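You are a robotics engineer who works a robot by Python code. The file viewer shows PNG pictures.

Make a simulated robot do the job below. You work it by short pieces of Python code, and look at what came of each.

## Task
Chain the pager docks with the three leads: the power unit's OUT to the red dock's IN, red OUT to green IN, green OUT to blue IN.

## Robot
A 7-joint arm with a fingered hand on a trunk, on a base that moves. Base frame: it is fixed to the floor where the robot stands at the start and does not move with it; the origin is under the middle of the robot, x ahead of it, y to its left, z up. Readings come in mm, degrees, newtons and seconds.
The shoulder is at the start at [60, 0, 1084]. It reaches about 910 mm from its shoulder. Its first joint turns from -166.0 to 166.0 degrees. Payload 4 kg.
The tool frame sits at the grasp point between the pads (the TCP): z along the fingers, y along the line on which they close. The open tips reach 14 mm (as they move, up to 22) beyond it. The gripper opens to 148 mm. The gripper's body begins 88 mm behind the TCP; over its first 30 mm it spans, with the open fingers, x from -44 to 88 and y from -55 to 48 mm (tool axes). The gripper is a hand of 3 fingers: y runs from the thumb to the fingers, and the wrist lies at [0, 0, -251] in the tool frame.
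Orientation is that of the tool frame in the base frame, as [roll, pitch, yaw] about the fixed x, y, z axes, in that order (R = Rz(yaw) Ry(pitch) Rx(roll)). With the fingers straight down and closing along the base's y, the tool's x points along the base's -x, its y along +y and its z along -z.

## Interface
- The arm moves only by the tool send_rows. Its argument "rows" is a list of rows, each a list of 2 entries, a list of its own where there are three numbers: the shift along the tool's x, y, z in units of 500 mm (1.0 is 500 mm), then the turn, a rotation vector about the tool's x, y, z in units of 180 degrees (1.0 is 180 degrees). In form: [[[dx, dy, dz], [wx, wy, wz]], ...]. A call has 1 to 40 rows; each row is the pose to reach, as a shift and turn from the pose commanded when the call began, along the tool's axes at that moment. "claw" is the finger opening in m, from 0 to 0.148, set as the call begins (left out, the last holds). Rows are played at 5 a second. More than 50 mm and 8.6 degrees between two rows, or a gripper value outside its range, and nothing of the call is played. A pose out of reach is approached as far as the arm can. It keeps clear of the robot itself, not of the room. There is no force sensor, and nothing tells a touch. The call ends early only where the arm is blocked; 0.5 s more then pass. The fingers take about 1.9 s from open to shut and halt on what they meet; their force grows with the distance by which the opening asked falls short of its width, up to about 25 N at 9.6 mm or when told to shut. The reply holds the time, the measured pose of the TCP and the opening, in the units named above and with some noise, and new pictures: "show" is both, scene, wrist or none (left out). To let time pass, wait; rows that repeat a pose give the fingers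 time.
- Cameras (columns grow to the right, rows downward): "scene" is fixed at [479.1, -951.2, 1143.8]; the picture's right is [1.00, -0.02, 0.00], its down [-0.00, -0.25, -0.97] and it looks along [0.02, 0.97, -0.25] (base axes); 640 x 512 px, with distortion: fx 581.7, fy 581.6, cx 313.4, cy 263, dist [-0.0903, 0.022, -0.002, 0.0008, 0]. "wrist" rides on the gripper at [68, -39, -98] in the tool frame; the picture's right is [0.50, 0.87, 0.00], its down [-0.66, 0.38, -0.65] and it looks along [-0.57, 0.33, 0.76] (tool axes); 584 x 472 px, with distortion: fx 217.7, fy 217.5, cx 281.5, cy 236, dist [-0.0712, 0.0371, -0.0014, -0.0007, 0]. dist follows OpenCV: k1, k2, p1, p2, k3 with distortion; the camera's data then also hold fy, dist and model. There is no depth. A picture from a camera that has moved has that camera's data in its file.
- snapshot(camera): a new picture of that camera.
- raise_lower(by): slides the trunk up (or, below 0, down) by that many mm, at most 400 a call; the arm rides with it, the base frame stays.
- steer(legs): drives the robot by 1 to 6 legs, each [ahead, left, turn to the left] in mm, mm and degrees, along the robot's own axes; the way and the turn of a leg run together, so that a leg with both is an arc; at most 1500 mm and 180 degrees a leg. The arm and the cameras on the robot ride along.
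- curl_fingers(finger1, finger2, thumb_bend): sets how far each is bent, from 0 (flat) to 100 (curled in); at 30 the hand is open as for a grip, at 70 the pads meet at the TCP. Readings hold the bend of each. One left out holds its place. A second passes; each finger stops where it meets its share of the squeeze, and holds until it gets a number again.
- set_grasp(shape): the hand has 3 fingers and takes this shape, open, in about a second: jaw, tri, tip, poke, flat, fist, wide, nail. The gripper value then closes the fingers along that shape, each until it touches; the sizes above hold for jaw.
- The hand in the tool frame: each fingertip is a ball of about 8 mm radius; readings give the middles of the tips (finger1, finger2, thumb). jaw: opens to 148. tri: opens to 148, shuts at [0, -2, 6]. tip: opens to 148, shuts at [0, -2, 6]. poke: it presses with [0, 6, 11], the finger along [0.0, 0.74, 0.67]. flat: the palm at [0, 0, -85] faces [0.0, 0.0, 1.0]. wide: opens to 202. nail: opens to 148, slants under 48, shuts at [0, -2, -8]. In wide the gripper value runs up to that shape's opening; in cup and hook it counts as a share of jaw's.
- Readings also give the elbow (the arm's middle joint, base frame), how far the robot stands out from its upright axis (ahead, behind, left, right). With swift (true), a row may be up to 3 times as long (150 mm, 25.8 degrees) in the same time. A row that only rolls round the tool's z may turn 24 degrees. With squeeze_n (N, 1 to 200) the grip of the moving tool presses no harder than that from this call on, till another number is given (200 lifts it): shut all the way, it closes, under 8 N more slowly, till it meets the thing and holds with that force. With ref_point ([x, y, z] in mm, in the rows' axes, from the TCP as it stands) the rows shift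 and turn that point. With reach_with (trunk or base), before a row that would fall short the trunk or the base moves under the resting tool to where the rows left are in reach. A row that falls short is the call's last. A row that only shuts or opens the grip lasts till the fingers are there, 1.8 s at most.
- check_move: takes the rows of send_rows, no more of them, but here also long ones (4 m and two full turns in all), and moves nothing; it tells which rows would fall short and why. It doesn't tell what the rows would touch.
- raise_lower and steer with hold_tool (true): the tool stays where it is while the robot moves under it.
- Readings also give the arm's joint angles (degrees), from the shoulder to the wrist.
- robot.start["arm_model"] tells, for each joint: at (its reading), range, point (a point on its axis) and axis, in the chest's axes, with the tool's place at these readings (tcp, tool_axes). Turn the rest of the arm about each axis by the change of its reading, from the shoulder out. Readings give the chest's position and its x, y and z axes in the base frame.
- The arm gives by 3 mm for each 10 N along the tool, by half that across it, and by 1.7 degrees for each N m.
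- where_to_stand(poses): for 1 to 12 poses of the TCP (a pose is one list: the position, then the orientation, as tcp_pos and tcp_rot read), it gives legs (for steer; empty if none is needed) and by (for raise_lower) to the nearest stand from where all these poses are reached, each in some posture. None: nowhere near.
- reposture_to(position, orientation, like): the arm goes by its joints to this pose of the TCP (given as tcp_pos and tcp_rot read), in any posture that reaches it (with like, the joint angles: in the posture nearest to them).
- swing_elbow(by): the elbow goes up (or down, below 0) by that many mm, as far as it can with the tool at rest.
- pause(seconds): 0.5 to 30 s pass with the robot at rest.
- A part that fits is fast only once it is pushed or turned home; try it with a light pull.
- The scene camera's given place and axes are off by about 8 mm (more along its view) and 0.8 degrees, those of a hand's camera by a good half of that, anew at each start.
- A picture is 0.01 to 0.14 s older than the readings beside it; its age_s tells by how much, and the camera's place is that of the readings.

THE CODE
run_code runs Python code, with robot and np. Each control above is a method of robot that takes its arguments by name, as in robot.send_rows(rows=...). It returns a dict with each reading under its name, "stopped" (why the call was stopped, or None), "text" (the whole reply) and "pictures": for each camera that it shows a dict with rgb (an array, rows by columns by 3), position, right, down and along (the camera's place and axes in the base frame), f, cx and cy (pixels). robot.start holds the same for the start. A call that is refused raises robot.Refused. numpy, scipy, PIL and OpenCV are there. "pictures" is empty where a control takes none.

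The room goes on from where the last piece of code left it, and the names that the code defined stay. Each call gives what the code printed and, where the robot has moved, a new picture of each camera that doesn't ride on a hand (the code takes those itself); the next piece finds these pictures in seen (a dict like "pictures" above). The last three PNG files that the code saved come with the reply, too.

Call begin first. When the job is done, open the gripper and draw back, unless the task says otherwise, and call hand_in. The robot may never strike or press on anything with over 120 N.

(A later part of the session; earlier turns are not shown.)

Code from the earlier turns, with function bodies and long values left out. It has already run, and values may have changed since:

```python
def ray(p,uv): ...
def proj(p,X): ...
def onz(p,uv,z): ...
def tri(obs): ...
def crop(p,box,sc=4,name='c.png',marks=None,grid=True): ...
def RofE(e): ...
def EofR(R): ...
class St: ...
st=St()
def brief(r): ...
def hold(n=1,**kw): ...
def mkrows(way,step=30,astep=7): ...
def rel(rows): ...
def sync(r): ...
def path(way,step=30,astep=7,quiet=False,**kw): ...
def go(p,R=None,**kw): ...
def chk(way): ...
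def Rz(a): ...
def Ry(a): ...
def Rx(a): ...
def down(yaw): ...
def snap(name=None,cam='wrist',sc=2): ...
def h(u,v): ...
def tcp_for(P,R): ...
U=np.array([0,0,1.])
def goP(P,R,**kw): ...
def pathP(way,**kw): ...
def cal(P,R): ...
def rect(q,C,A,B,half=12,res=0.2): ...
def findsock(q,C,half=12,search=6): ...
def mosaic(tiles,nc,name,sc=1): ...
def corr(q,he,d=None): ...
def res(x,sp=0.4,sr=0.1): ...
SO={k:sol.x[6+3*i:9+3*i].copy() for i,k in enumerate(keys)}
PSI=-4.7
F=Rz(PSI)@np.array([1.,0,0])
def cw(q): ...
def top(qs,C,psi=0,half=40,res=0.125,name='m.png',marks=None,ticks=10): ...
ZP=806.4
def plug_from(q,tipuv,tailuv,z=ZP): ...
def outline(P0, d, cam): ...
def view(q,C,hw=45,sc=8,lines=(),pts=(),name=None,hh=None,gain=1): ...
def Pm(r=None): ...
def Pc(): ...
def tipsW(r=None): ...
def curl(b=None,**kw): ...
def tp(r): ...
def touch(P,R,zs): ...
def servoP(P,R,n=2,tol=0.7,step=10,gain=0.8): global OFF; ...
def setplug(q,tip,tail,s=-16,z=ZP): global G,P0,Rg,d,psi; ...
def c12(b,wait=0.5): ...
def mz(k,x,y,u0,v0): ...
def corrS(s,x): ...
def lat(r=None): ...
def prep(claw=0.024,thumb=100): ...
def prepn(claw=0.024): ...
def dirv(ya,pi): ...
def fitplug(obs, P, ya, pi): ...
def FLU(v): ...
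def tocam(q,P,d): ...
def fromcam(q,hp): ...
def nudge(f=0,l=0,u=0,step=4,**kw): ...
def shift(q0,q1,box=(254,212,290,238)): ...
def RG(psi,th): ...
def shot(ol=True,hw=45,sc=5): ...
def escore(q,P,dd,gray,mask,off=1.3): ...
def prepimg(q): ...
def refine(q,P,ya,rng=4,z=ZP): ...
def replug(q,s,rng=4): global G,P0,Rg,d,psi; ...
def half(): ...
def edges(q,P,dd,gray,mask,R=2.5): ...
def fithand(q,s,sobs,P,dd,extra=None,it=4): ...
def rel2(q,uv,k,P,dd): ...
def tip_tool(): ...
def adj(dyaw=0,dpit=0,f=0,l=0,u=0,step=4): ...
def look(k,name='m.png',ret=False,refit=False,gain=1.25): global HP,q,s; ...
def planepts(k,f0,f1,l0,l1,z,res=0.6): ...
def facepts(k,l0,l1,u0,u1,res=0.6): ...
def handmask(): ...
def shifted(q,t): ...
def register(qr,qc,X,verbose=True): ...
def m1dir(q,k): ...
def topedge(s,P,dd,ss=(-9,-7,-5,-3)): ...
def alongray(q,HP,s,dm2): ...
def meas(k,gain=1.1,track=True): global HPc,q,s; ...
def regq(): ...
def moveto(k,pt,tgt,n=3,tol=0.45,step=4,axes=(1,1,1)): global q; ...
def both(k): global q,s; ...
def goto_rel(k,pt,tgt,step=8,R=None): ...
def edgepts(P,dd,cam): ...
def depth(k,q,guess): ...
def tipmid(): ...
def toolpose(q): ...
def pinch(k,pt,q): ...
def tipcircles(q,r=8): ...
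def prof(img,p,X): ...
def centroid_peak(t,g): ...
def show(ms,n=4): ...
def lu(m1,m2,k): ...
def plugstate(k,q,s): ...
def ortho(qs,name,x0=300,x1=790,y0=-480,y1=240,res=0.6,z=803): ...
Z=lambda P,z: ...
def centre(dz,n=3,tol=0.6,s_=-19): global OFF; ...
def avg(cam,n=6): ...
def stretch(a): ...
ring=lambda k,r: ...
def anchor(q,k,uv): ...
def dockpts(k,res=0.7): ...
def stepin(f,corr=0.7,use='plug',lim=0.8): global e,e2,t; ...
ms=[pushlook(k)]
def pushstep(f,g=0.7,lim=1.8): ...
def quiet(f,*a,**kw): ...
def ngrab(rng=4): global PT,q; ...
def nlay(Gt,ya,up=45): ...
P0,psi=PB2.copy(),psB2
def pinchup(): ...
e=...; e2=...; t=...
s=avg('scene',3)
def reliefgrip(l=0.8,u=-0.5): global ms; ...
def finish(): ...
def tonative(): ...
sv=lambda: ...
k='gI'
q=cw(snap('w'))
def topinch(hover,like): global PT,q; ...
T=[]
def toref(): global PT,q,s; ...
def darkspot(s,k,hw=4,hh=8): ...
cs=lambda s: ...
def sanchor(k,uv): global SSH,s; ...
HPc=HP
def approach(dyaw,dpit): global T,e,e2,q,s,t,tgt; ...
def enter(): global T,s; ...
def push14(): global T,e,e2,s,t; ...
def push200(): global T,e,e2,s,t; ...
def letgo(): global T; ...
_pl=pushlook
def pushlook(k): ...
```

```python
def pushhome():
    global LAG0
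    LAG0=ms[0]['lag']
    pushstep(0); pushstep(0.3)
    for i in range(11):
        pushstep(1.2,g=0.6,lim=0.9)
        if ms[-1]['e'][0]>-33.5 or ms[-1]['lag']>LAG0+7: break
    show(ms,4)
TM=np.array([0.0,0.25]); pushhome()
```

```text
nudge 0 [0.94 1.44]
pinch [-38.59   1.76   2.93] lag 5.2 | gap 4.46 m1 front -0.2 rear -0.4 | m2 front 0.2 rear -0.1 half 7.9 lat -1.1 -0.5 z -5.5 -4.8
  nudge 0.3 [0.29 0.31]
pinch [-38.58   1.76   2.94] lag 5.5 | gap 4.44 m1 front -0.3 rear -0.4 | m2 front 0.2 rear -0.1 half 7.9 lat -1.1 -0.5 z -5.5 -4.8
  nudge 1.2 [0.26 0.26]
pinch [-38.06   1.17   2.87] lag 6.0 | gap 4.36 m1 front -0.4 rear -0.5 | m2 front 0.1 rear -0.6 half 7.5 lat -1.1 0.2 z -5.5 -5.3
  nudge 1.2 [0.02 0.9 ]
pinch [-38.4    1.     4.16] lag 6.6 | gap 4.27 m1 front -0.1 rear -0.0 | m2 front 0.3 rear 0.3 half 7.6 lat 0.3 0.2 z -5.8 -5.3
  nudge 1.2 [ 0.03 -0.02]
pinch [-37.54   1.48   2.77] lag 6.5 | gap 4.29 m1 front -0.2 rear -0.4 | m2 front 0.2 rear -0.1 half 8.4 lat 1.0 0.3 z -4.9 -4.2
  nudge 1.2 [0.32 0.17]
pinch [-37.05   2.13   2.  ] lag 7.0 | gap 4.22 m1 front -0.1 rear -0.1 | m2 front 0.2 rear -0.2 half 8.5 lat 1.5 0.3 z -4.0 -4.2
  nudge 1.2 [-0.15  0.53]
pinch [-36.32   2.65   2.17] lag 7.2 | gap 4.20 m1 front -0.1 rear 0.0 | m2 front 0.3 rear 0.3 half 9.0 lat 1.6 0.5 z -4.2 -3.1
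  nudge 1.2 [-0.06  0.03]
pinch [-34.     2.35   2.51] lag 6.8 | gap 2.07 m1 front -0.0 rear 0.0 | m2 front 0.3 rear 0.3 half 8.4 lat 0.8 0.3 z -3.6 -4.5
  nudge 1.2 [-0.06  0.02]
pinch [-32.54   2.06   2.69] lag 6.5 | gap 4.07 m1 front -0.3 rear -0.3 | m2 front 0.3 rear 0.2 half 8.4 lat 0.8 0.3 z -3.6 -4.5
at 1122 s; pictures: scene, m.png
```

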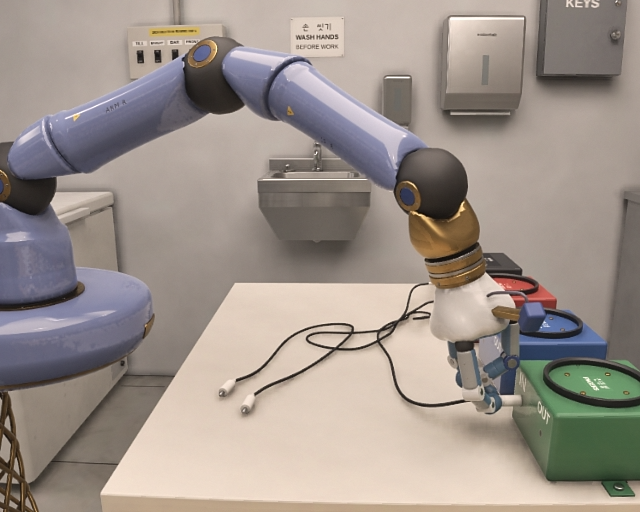

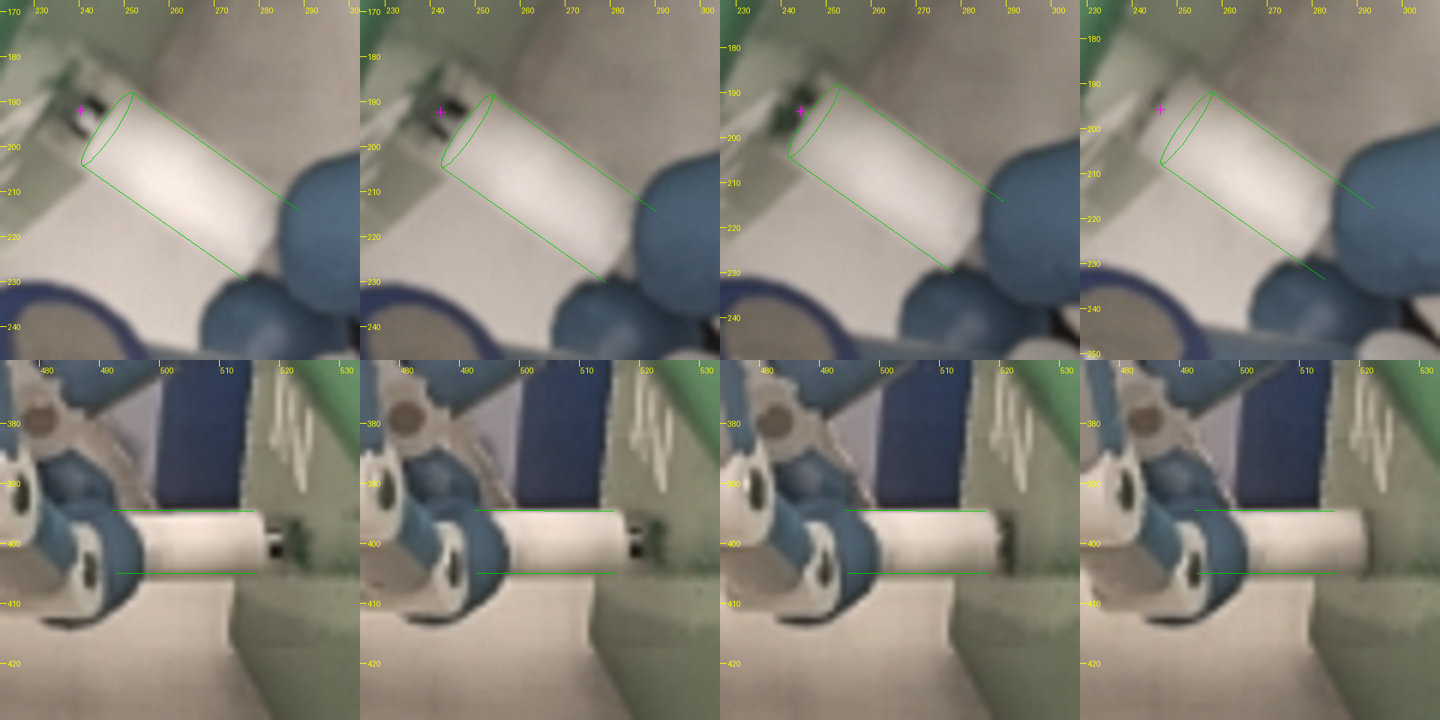

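```python
def finish():
    for f in (1.2,1.2,1.2):
        nudge(f,0,0); hold(1); ms.append(pushlook(k))
        if ms[-1]['lag']>LAG0+5.0: break
    nudge(-6.5,0,-1.2,step=2); hold(1); ms.append(pushlook(k))
    nudge(-4.5,0,-1.5,step=2); hold(1); ms.append(pushlook(k))
    c12(60,0.8); nudge(-4,0,45,step=6); hold(1); ms.append(pushlook(k)); show(ms,4)
finish()
```

```text
pinch [-32.21   2.46   2.92] lag 7.4 | gap 3.80 m1 front -0.1 rear -0.0 | m2 front 0.3 rear 0.3 half 8.4 lat 0.8 0.3 z -3.6 -4.5
pinch [-32.23   2.26   3.19] lag 8.0 | gap 3.89 m1 front -0.2 rear -0.2 | m2 front 0.3 rear 0.3 half 8.4 lat 1.9 0.3 z -3.7 -4.5
pinch [-32.06   1.62   3.08] lag 8.5 | gap 3.49 m1 front -0.3 rear -0.3 | m2 front 0.3 rear 0.3 half 8.2 lat 1.9 1.6 z -3.7 -4.1
pinch [-33.17   1.94   3.47] lag 5.1 | gap 4.57 m1 front -0.4 rear -0.3 | m2 front 0.3 rear 0.3 half 8.8 lat -0.5 -0.9 z -4.6 -5.4
pinch [-32.48   2.1    3.84] lag 2.9 | gap 3.57 m1 front -0.2 rear 0.1 | m2 front 0.3 rear 0.3 half 7.7 lat -3.3 -3.2 z -4.8 -7.0
c 60 [60.0, 60.0, 100.0] [[22.8, 13.8, 5.6], [-21.7, 12.8, 5.6]] [828.88 828.98]
pinch [-44.27   2.23  33.23] lag 2.8 | gap 4.06 m1 front 0.2 rear 0.4 | m2 front 0.3 rear 0.3 half 22.2 lat 0.6 0.2 z 5.6 5.6
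at 1131 s; pictures: scene, m.png
```

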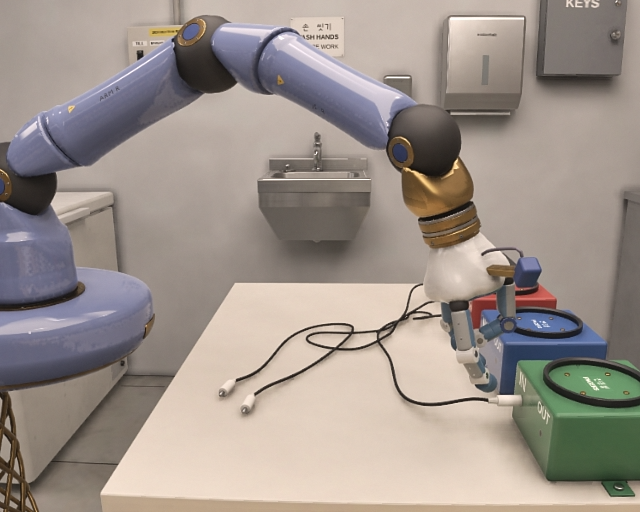

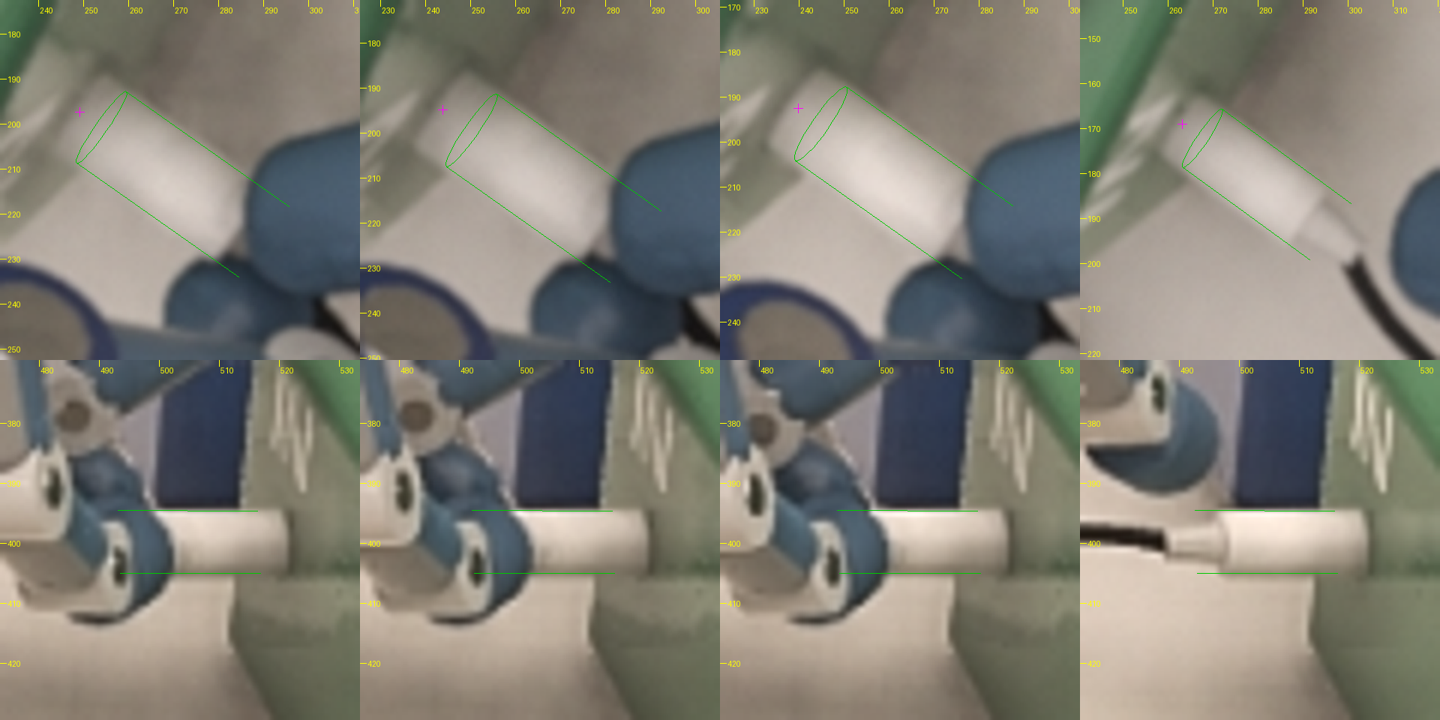

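```python
tonative()
PT=np.array([0,-4.3,-8.]); R=down(-100)
r=robot.reposture_to(position=list(tcp_for(np.array([470,-190,930.]),R)),orientation=list(EofR(R)),like=[10,30,-10,100,10,50,0]); sync(r); brief(r)
q1=cw(snap('w'))
goP(np.array([480,-170,880.]),down(-110),step=20); hold(1); q2=cw(snap('w2'))
ortho([q1,q2],'m.png',x0=330,x1=740,y0=-400,y1=100,res=0.45)
```

```text
t 1141.2 pos [474.9, -190.7, 923.0] rot [-179.9, 0.1, 80.1] gap 30.2 stop None J [2.4, 19.8, -7.9, 113.2, 3.4, 47.2, -2.0]
at [484.0, -170.7, 870.8] [179.9, -0.2, 69.9] err [-0.04  0.77 -1.2 ] 0.25 gap 30.2 J [-0.7, 26.4, -8.5, 114.1, 6.2, 39.8, 8.4]
at 1143 s; pictures: scene, w.png, w2.png, m.png
```

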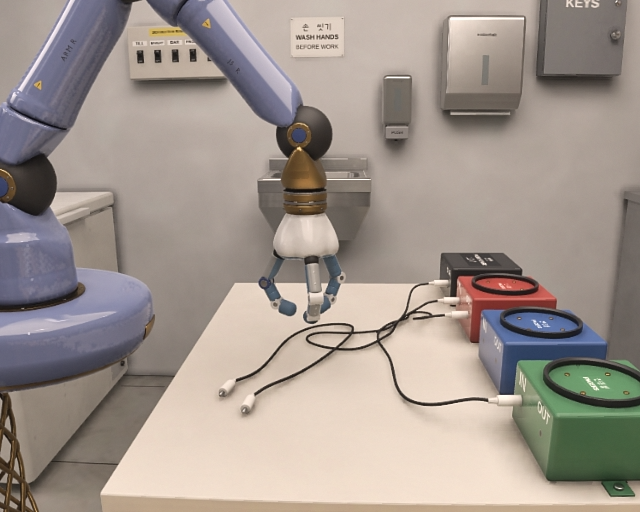

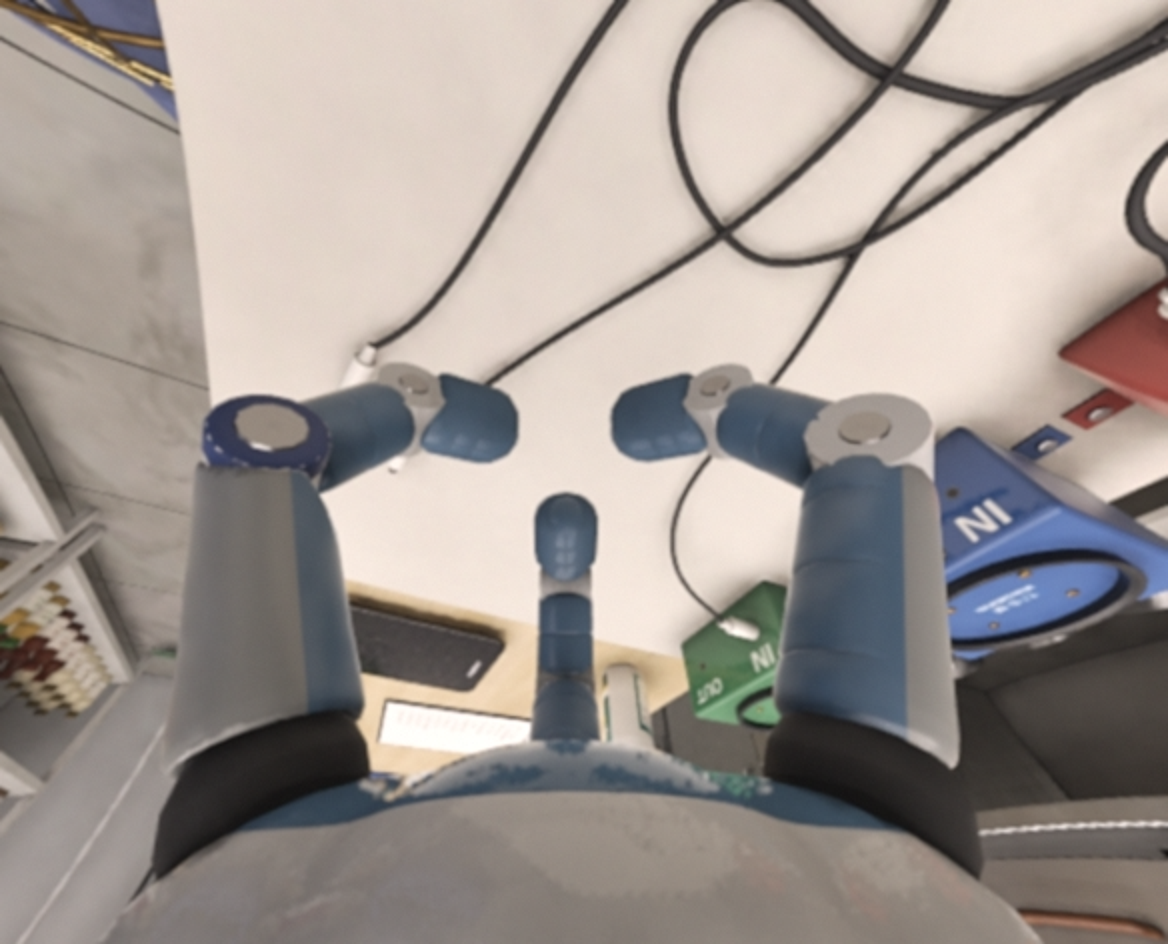

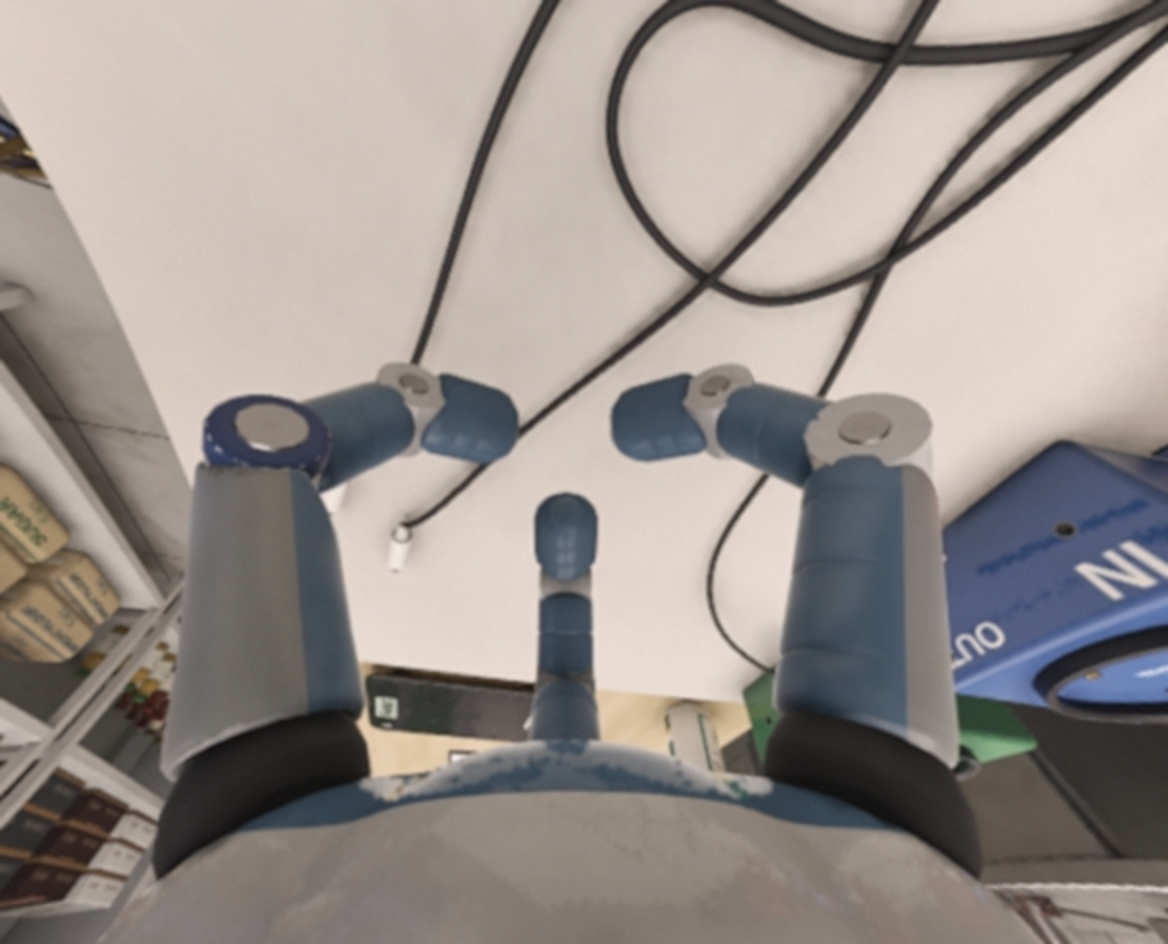

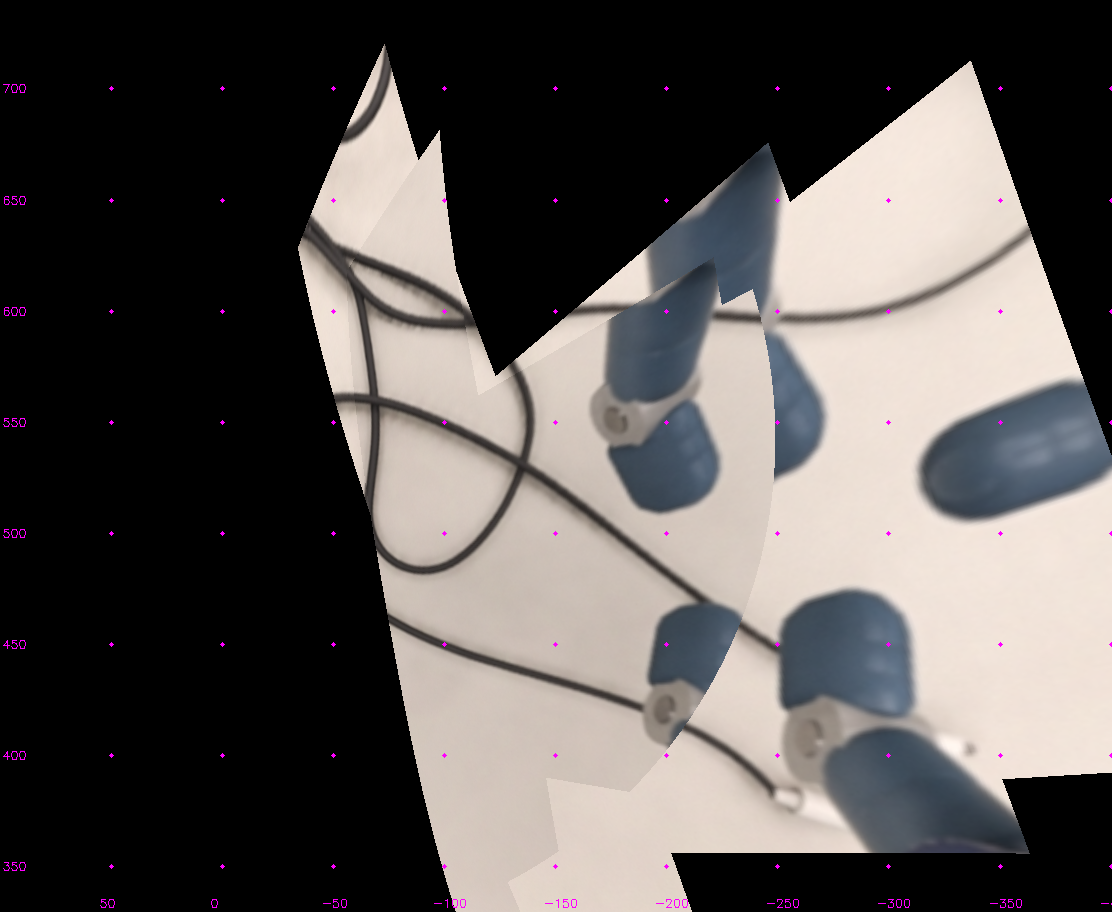

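```python
s=cs(snap(cam='scene'))
print(onz(s,(244,410),ZP),onz(s,(253,396),ZP),onz(s,(222,394),ZP),onz(s,(236,380),ZP))
goP(np.array([412,-310,870.]),down(-102),step=20); hold(1); q=cw(snap('w'))
```

```text
[ 403.6  -328.81  806.4 ] [ 411.92 -293.07  806.4 ] [ 372.52 -286.45  806.4 ] [ 386.35 -246.52  806.4 ]
at [414.2, -311.9, 861.1] [180.0, -0.2, 78.2] err [-2.01 -1.01 -0.9 ] 0.28 gap 30.2 J [21.2, 24.5, -8.5, 119.8, 6.2, 36.0, -21.8]
at 1145 s; pictures: scene, w.png
```

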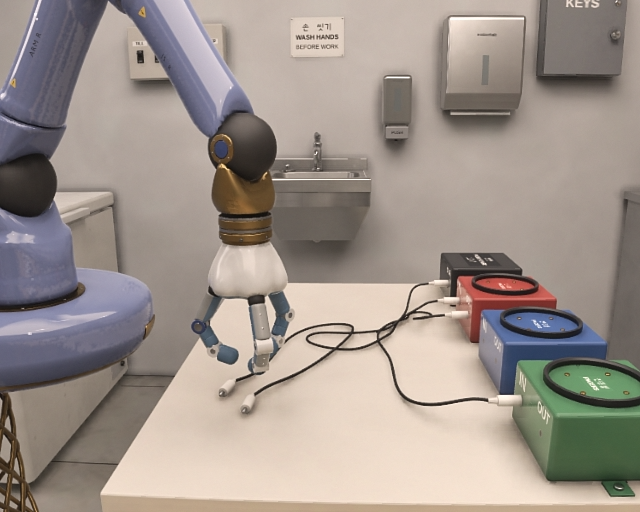

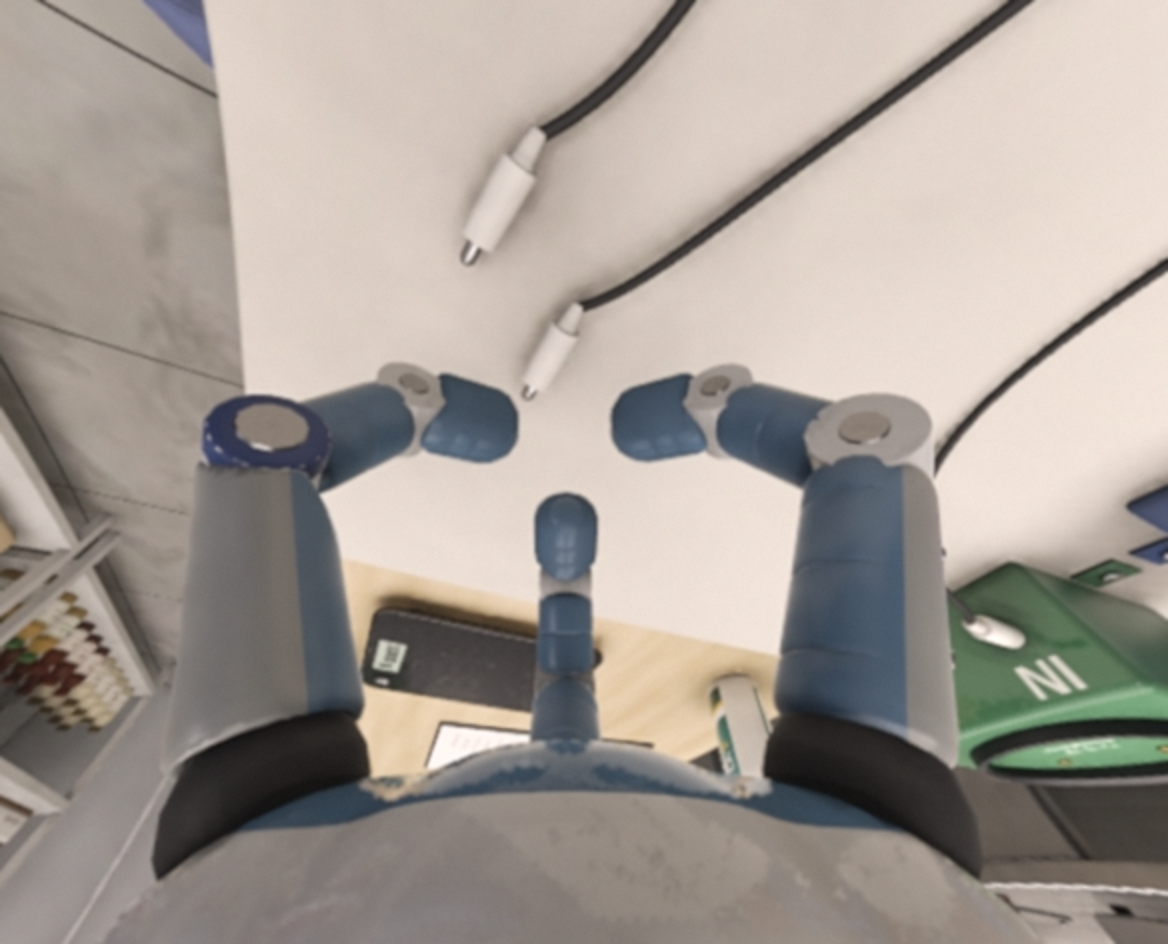

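```python
setplug(q,h(470,256),h(538,130),-13); replug(q,-13,4); PA1,psA1=P0.copy(),psi
setplug(q,h(528,394),h(578,306),-13); replug(q,-13,4)
T=[]; ngrab(3); mosaic(T,2,'m.png')
```

```text
len 41.5330240594919
plug [ 373.88 -278.72  806.4 ] -107.3
refine: moved [-0.55 -1.02  0.  ] dyaw -1.0 score 28.9
plug [ 373.33 -279.75  806.4 ] -108.3
len 41.42940154854993
plug [ 405.49 -324.18  806.4 ] -100.5
refine: moved [-0.21 -0.9   0.  ] dyaw -0.0 score 25.0
plug [ 405.28 -325.08  806.4 ] -100.6
refine: moved [-0.38  0.1   0.  ] dyaw 0.5 score 25.1
plug [ 404.9  -324.98  806.4 ] -100.0
  err [ 0.43 -0.63 -0.95] psi -100.8
[0.52 1.97 3.91] [810.15 810.51 810.04]
[73.0, 74.0, 59.0] [[9.5, 6.6, -8.5], [-8.0, 5.8, -10.5], [0.0, -15.8, -9.4]] gap 13.1
[73.0, 74.0, 59.0] [[9.7, 5.8, -8.7], [-8.0, 5.8, -10.5], [0.0, -15.8, -9.4]] gap 12.1
at 1152 s; pictures: scene, m.png
```

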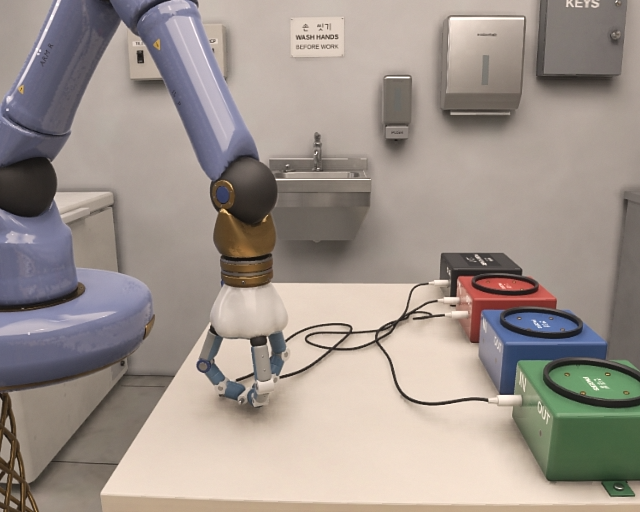

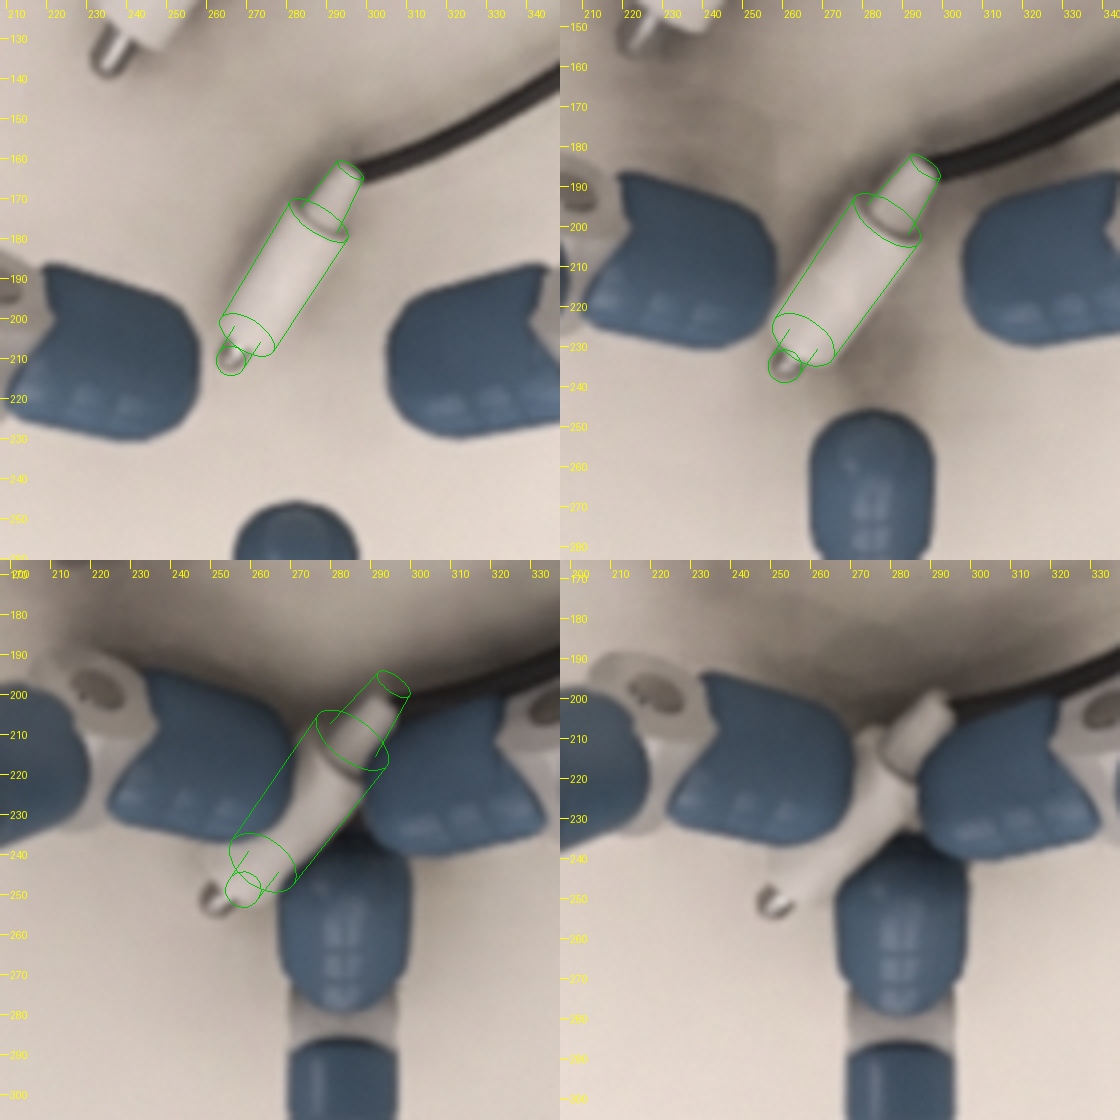

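```python
T=[]; k='bI'
pathP([(np.array([440,-325,832.]),down(-75)),(np.array([490,-305,835.]),down(-30)),(np.array([545,-255,835.]),down(10))],step=10,astep=4,quiet=True); print(tp(st.last)); sv()
Gt=SO[k]-65*F
pathP([(np.array([610,-212,835.]),down(20)),(Z(Gt,833),down(PSI+14))],step=10,astep=4,quiet=True); print(tp(st.last)); sv()
mosaic(T,2,'m.png',1.3); q=cw(snap('w'))
```

```text
[74.0, 75.0, 59.0] [[7.7, 7.2, -9.5], [-7.7, 7.2, -11.2], [0.3, -15.4, -8.9]] gap 12.3
[74.0, 75.0, 59.0] [[7.7, 7.2, -9.5], [-7.7, 7.2, -11.2], [0.3, -15.4, -8.9]] gap 12.3
at 1162 s; pictures: scene, m.png, w.png
```

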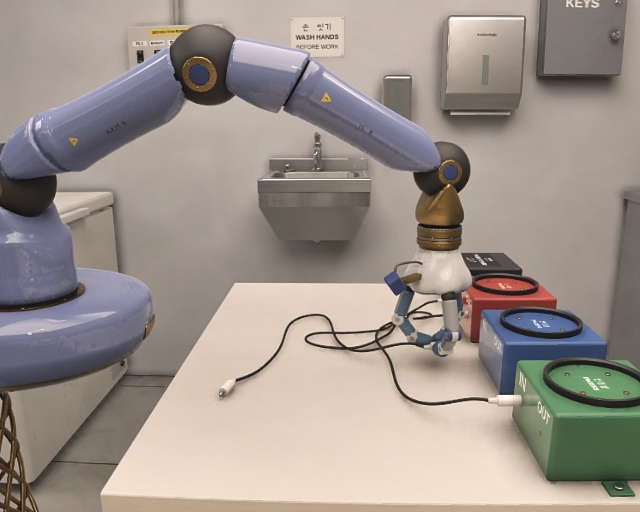

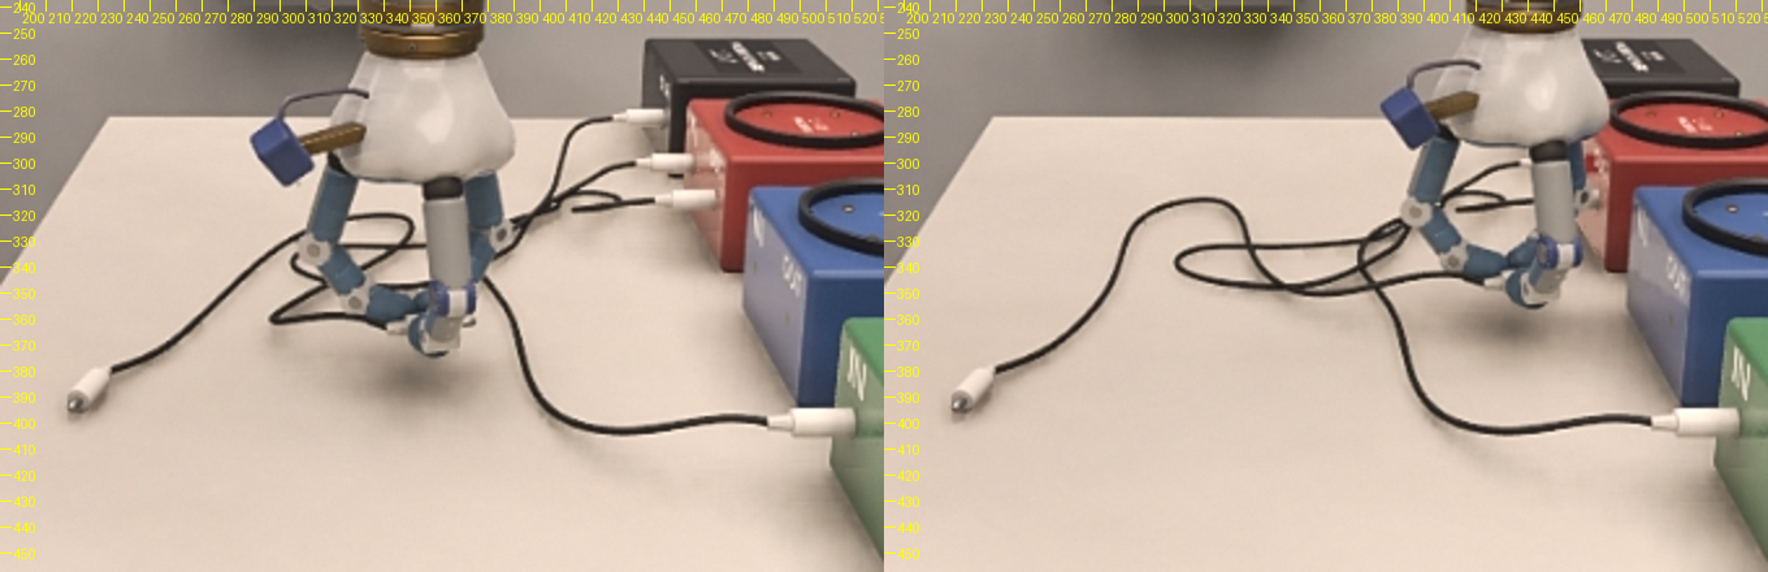

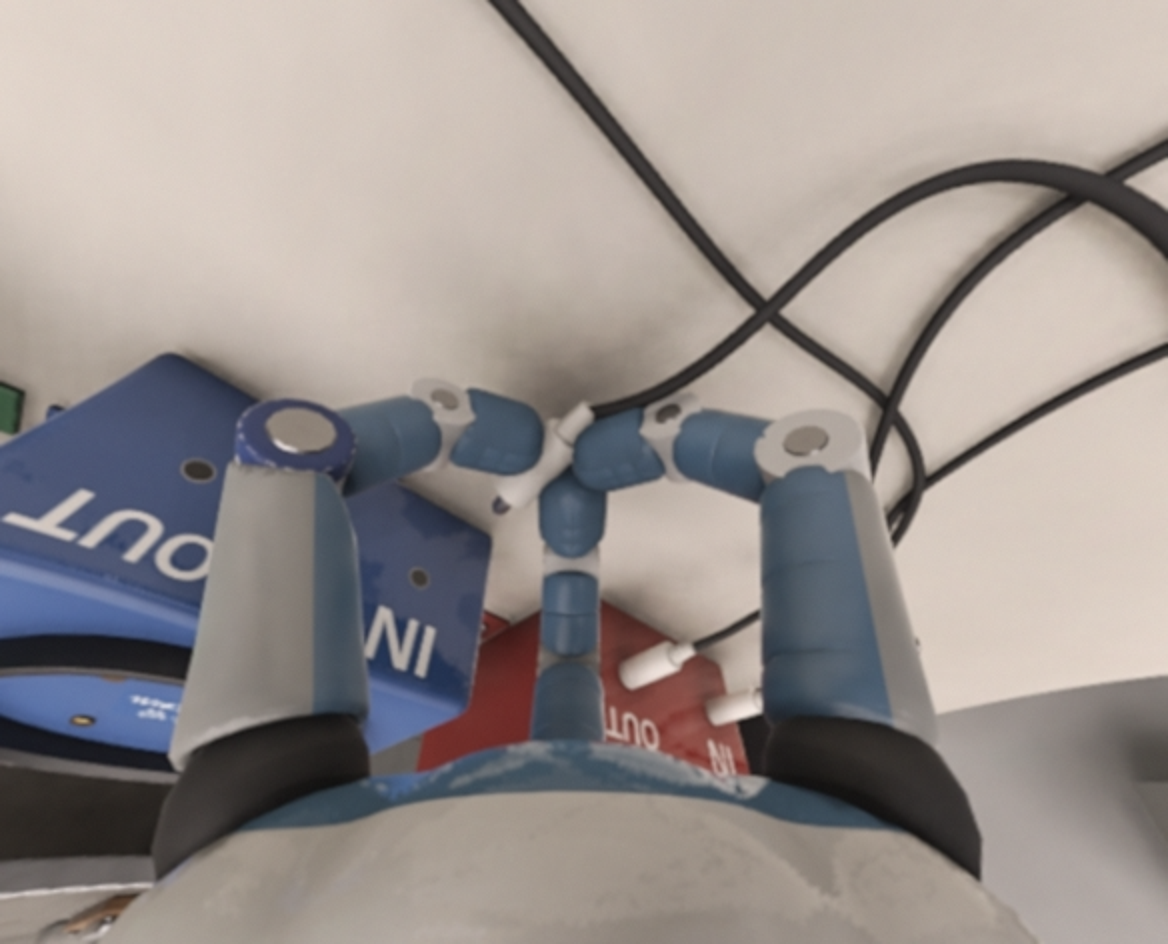

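```python
T=[]
q=nlay(Gt,PSI+12); mosaic(T,2,'m0.png'); qA2=cw(snap('w'))
goP(np.array([600,-220,890.]),down(-10),step=25,quiet=True)
P0,psi=PA1.copy(),psA1; d=dirv(psi,0)
pathP([(np.array([470,-280,890.]),down(-60)),(P0-13*d+70*U,down(psi))],step=25,quiet=False)
T=[]; ngrab(4); mosaic(T,2,'m.png')
```

```text
[ 665.72 -196.58  811.09] [812.57 814.35 811.97]
at [380.3, -268.7, 868.1] [179.9, 0.0, 71.5] err [-1.2   0.06 -0.3 ] 0.2 gap 30.0 J [19.9, 17.5, -5.3, 129.9, 3.0, 32.7, -8.8]
refine: moved [ 0.97 -0.4   0.  ] dyaw 2.3 score 22.9
plug [ 374.31 -280.15  806.4 ] -106.0
  err [ 0.54 -0.62 -1.21] psi -107.6
  err [-0.6  -0.38 -0.5 ] psi -107.7
[ 1.72 -0.19  2.41] [808.68 808.48 809.34]
[73.0, 73.0, 58.0] [[10.4, 6.7, -9.4], [-10.1, 5.1, -10.3], [-0.9, -16.9, -7.9]] gap 14.0
[73.0, 73.0, 58.0] [[11.1, 5.8, -8.5], [-10.9, 6.1, -8.7], [-0.9, -16.9, -7.9]] gap 13.6
at 1181 s; pictures: scene, m0.png, w.png, m.png
```

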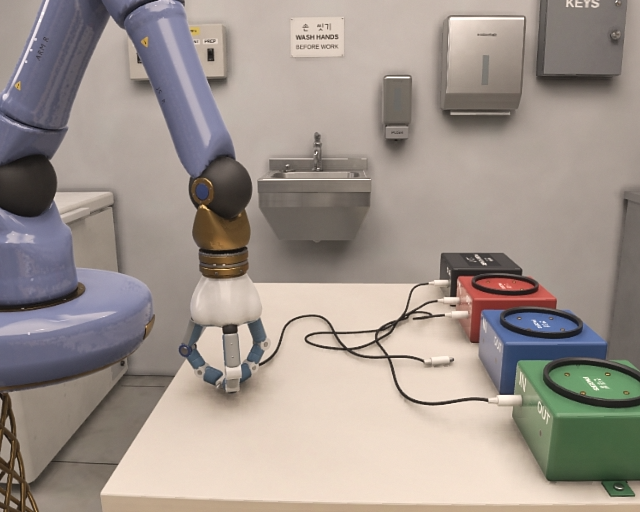

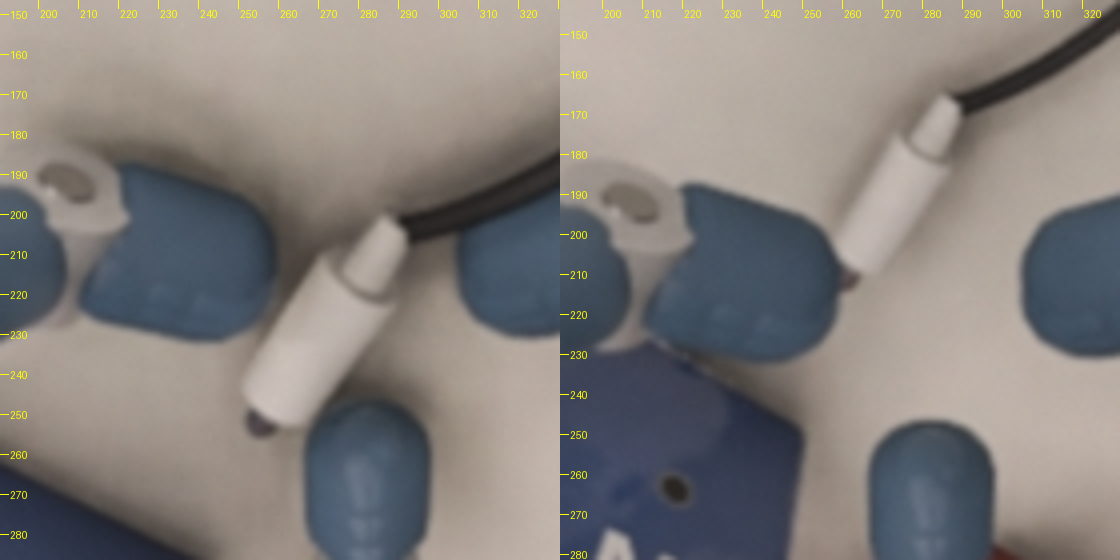

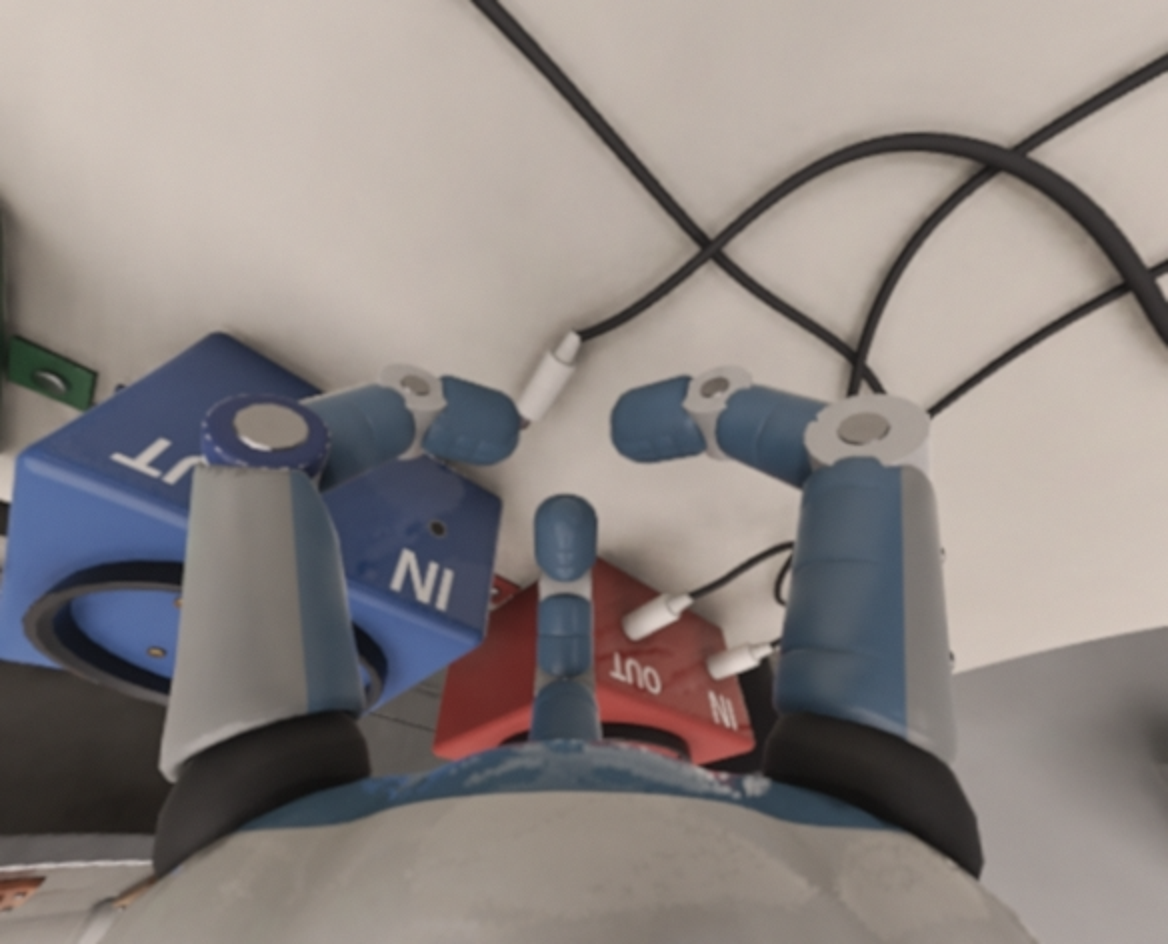

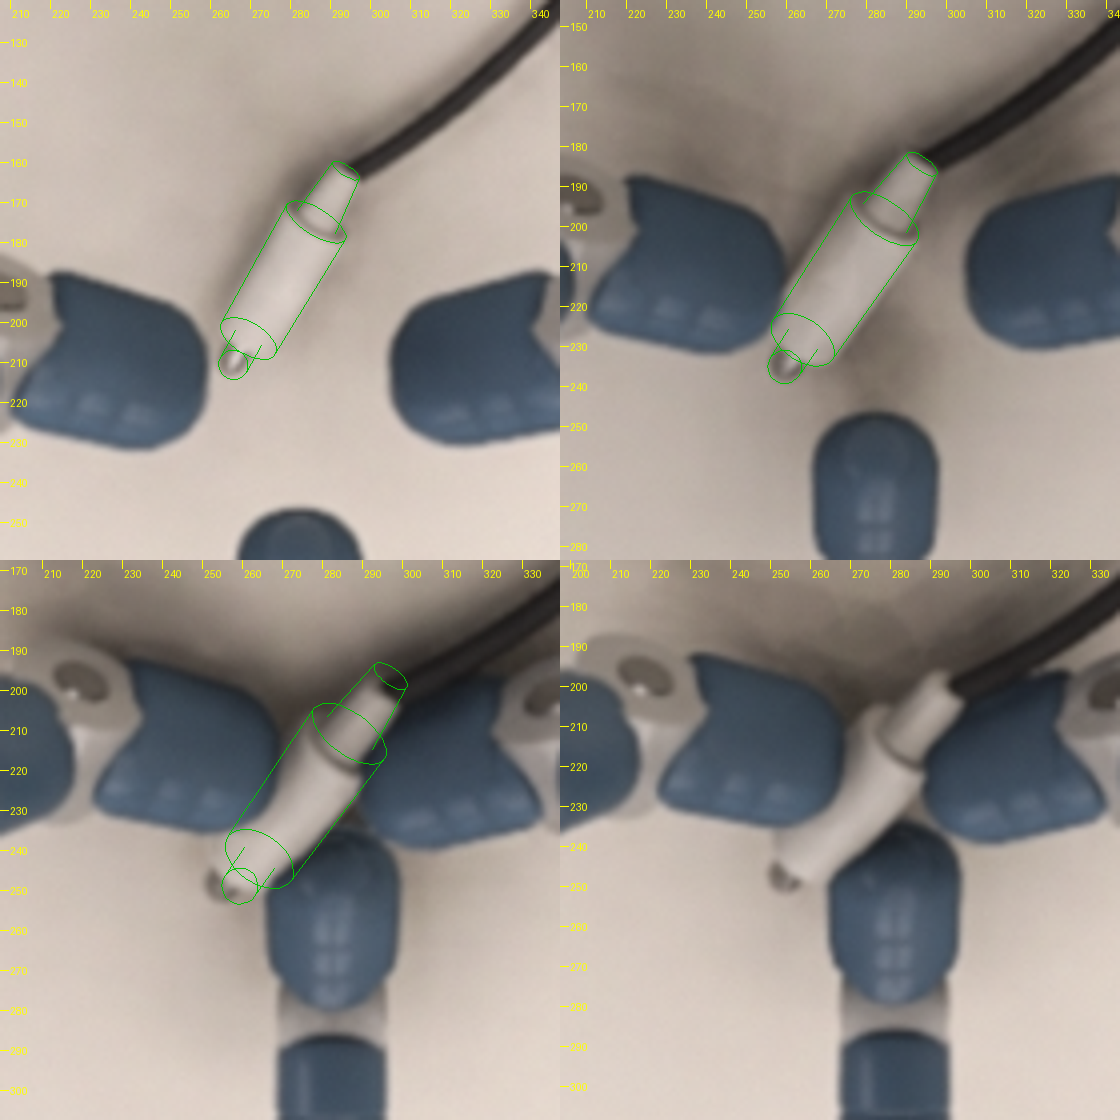

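```python
T=[]; k='gO'
sv=lambda: T.append(view(cs(snap(cam='scene')),np.array([560,-280,830.]),190,2,hh=115))
pathP([(np.array([385,-320,832.]),down(-90)),(np.array([425,-390,835.]),down(-55)),(np.array([490,-440,835.]),down(-20))],step=10,astep=4,quiet=True); print(tp(st.last)); sv()
Gt=SO[k]-72*F
pathP([(np.array([560,-452,840.]),down(0)),(np.array([615,-450,895.]),down(5))],step=10,astep=4,quiet=False); print(tp(st.last)); sv()
pathP([(np.array([600,-447,840.]),down(PSI+10)),(Z(Gt,830),down(PSI+10))],step=8,astep=4,quiet=False); print(tp(st.last)); sv()
mosaic(T,2,'m.png',1.2); q=cw(snap('w'))
```

```text
[73.0, 73.0, 58.0] [[11.1, 5.8, -8.5], [-10.9, 6.1, -8.7], [0.1, -16.0, -9.2]] gap 14.6
at [613.1, -445.0, 885.8] [179.7, 0.2, -175.3] err [-1.53  0.72 -1.2 ] 0.47 gap 14.7 J [39.7, 61.9, 23.8, 46.7, -21.4, 74.7, -116.6]
[73.0, 73.0, 58.0] [[11.1, 5.8, -8.5], [-10.9, 6.1, -8.7], [0.1, -16.0, -9.2]] gap 14.7
at [635.3, -440.4, 819.6] [179.7, 0.0, -174.7] err [-0.93  0.69 -2.4 ] 0.3 gap 14.7 J [36.5, 71.7, 22.6, 38.4, -22.2, 72.8, -117.2]
[73.0, 73.0, 58.0] [[11.1, 5.8, -8.5], [-10.9, 6.1, -8.7], [0.1, -16.0, -9.2]] gap 14.7
at 1195 s; pictures: scene, m.png, w.png
```

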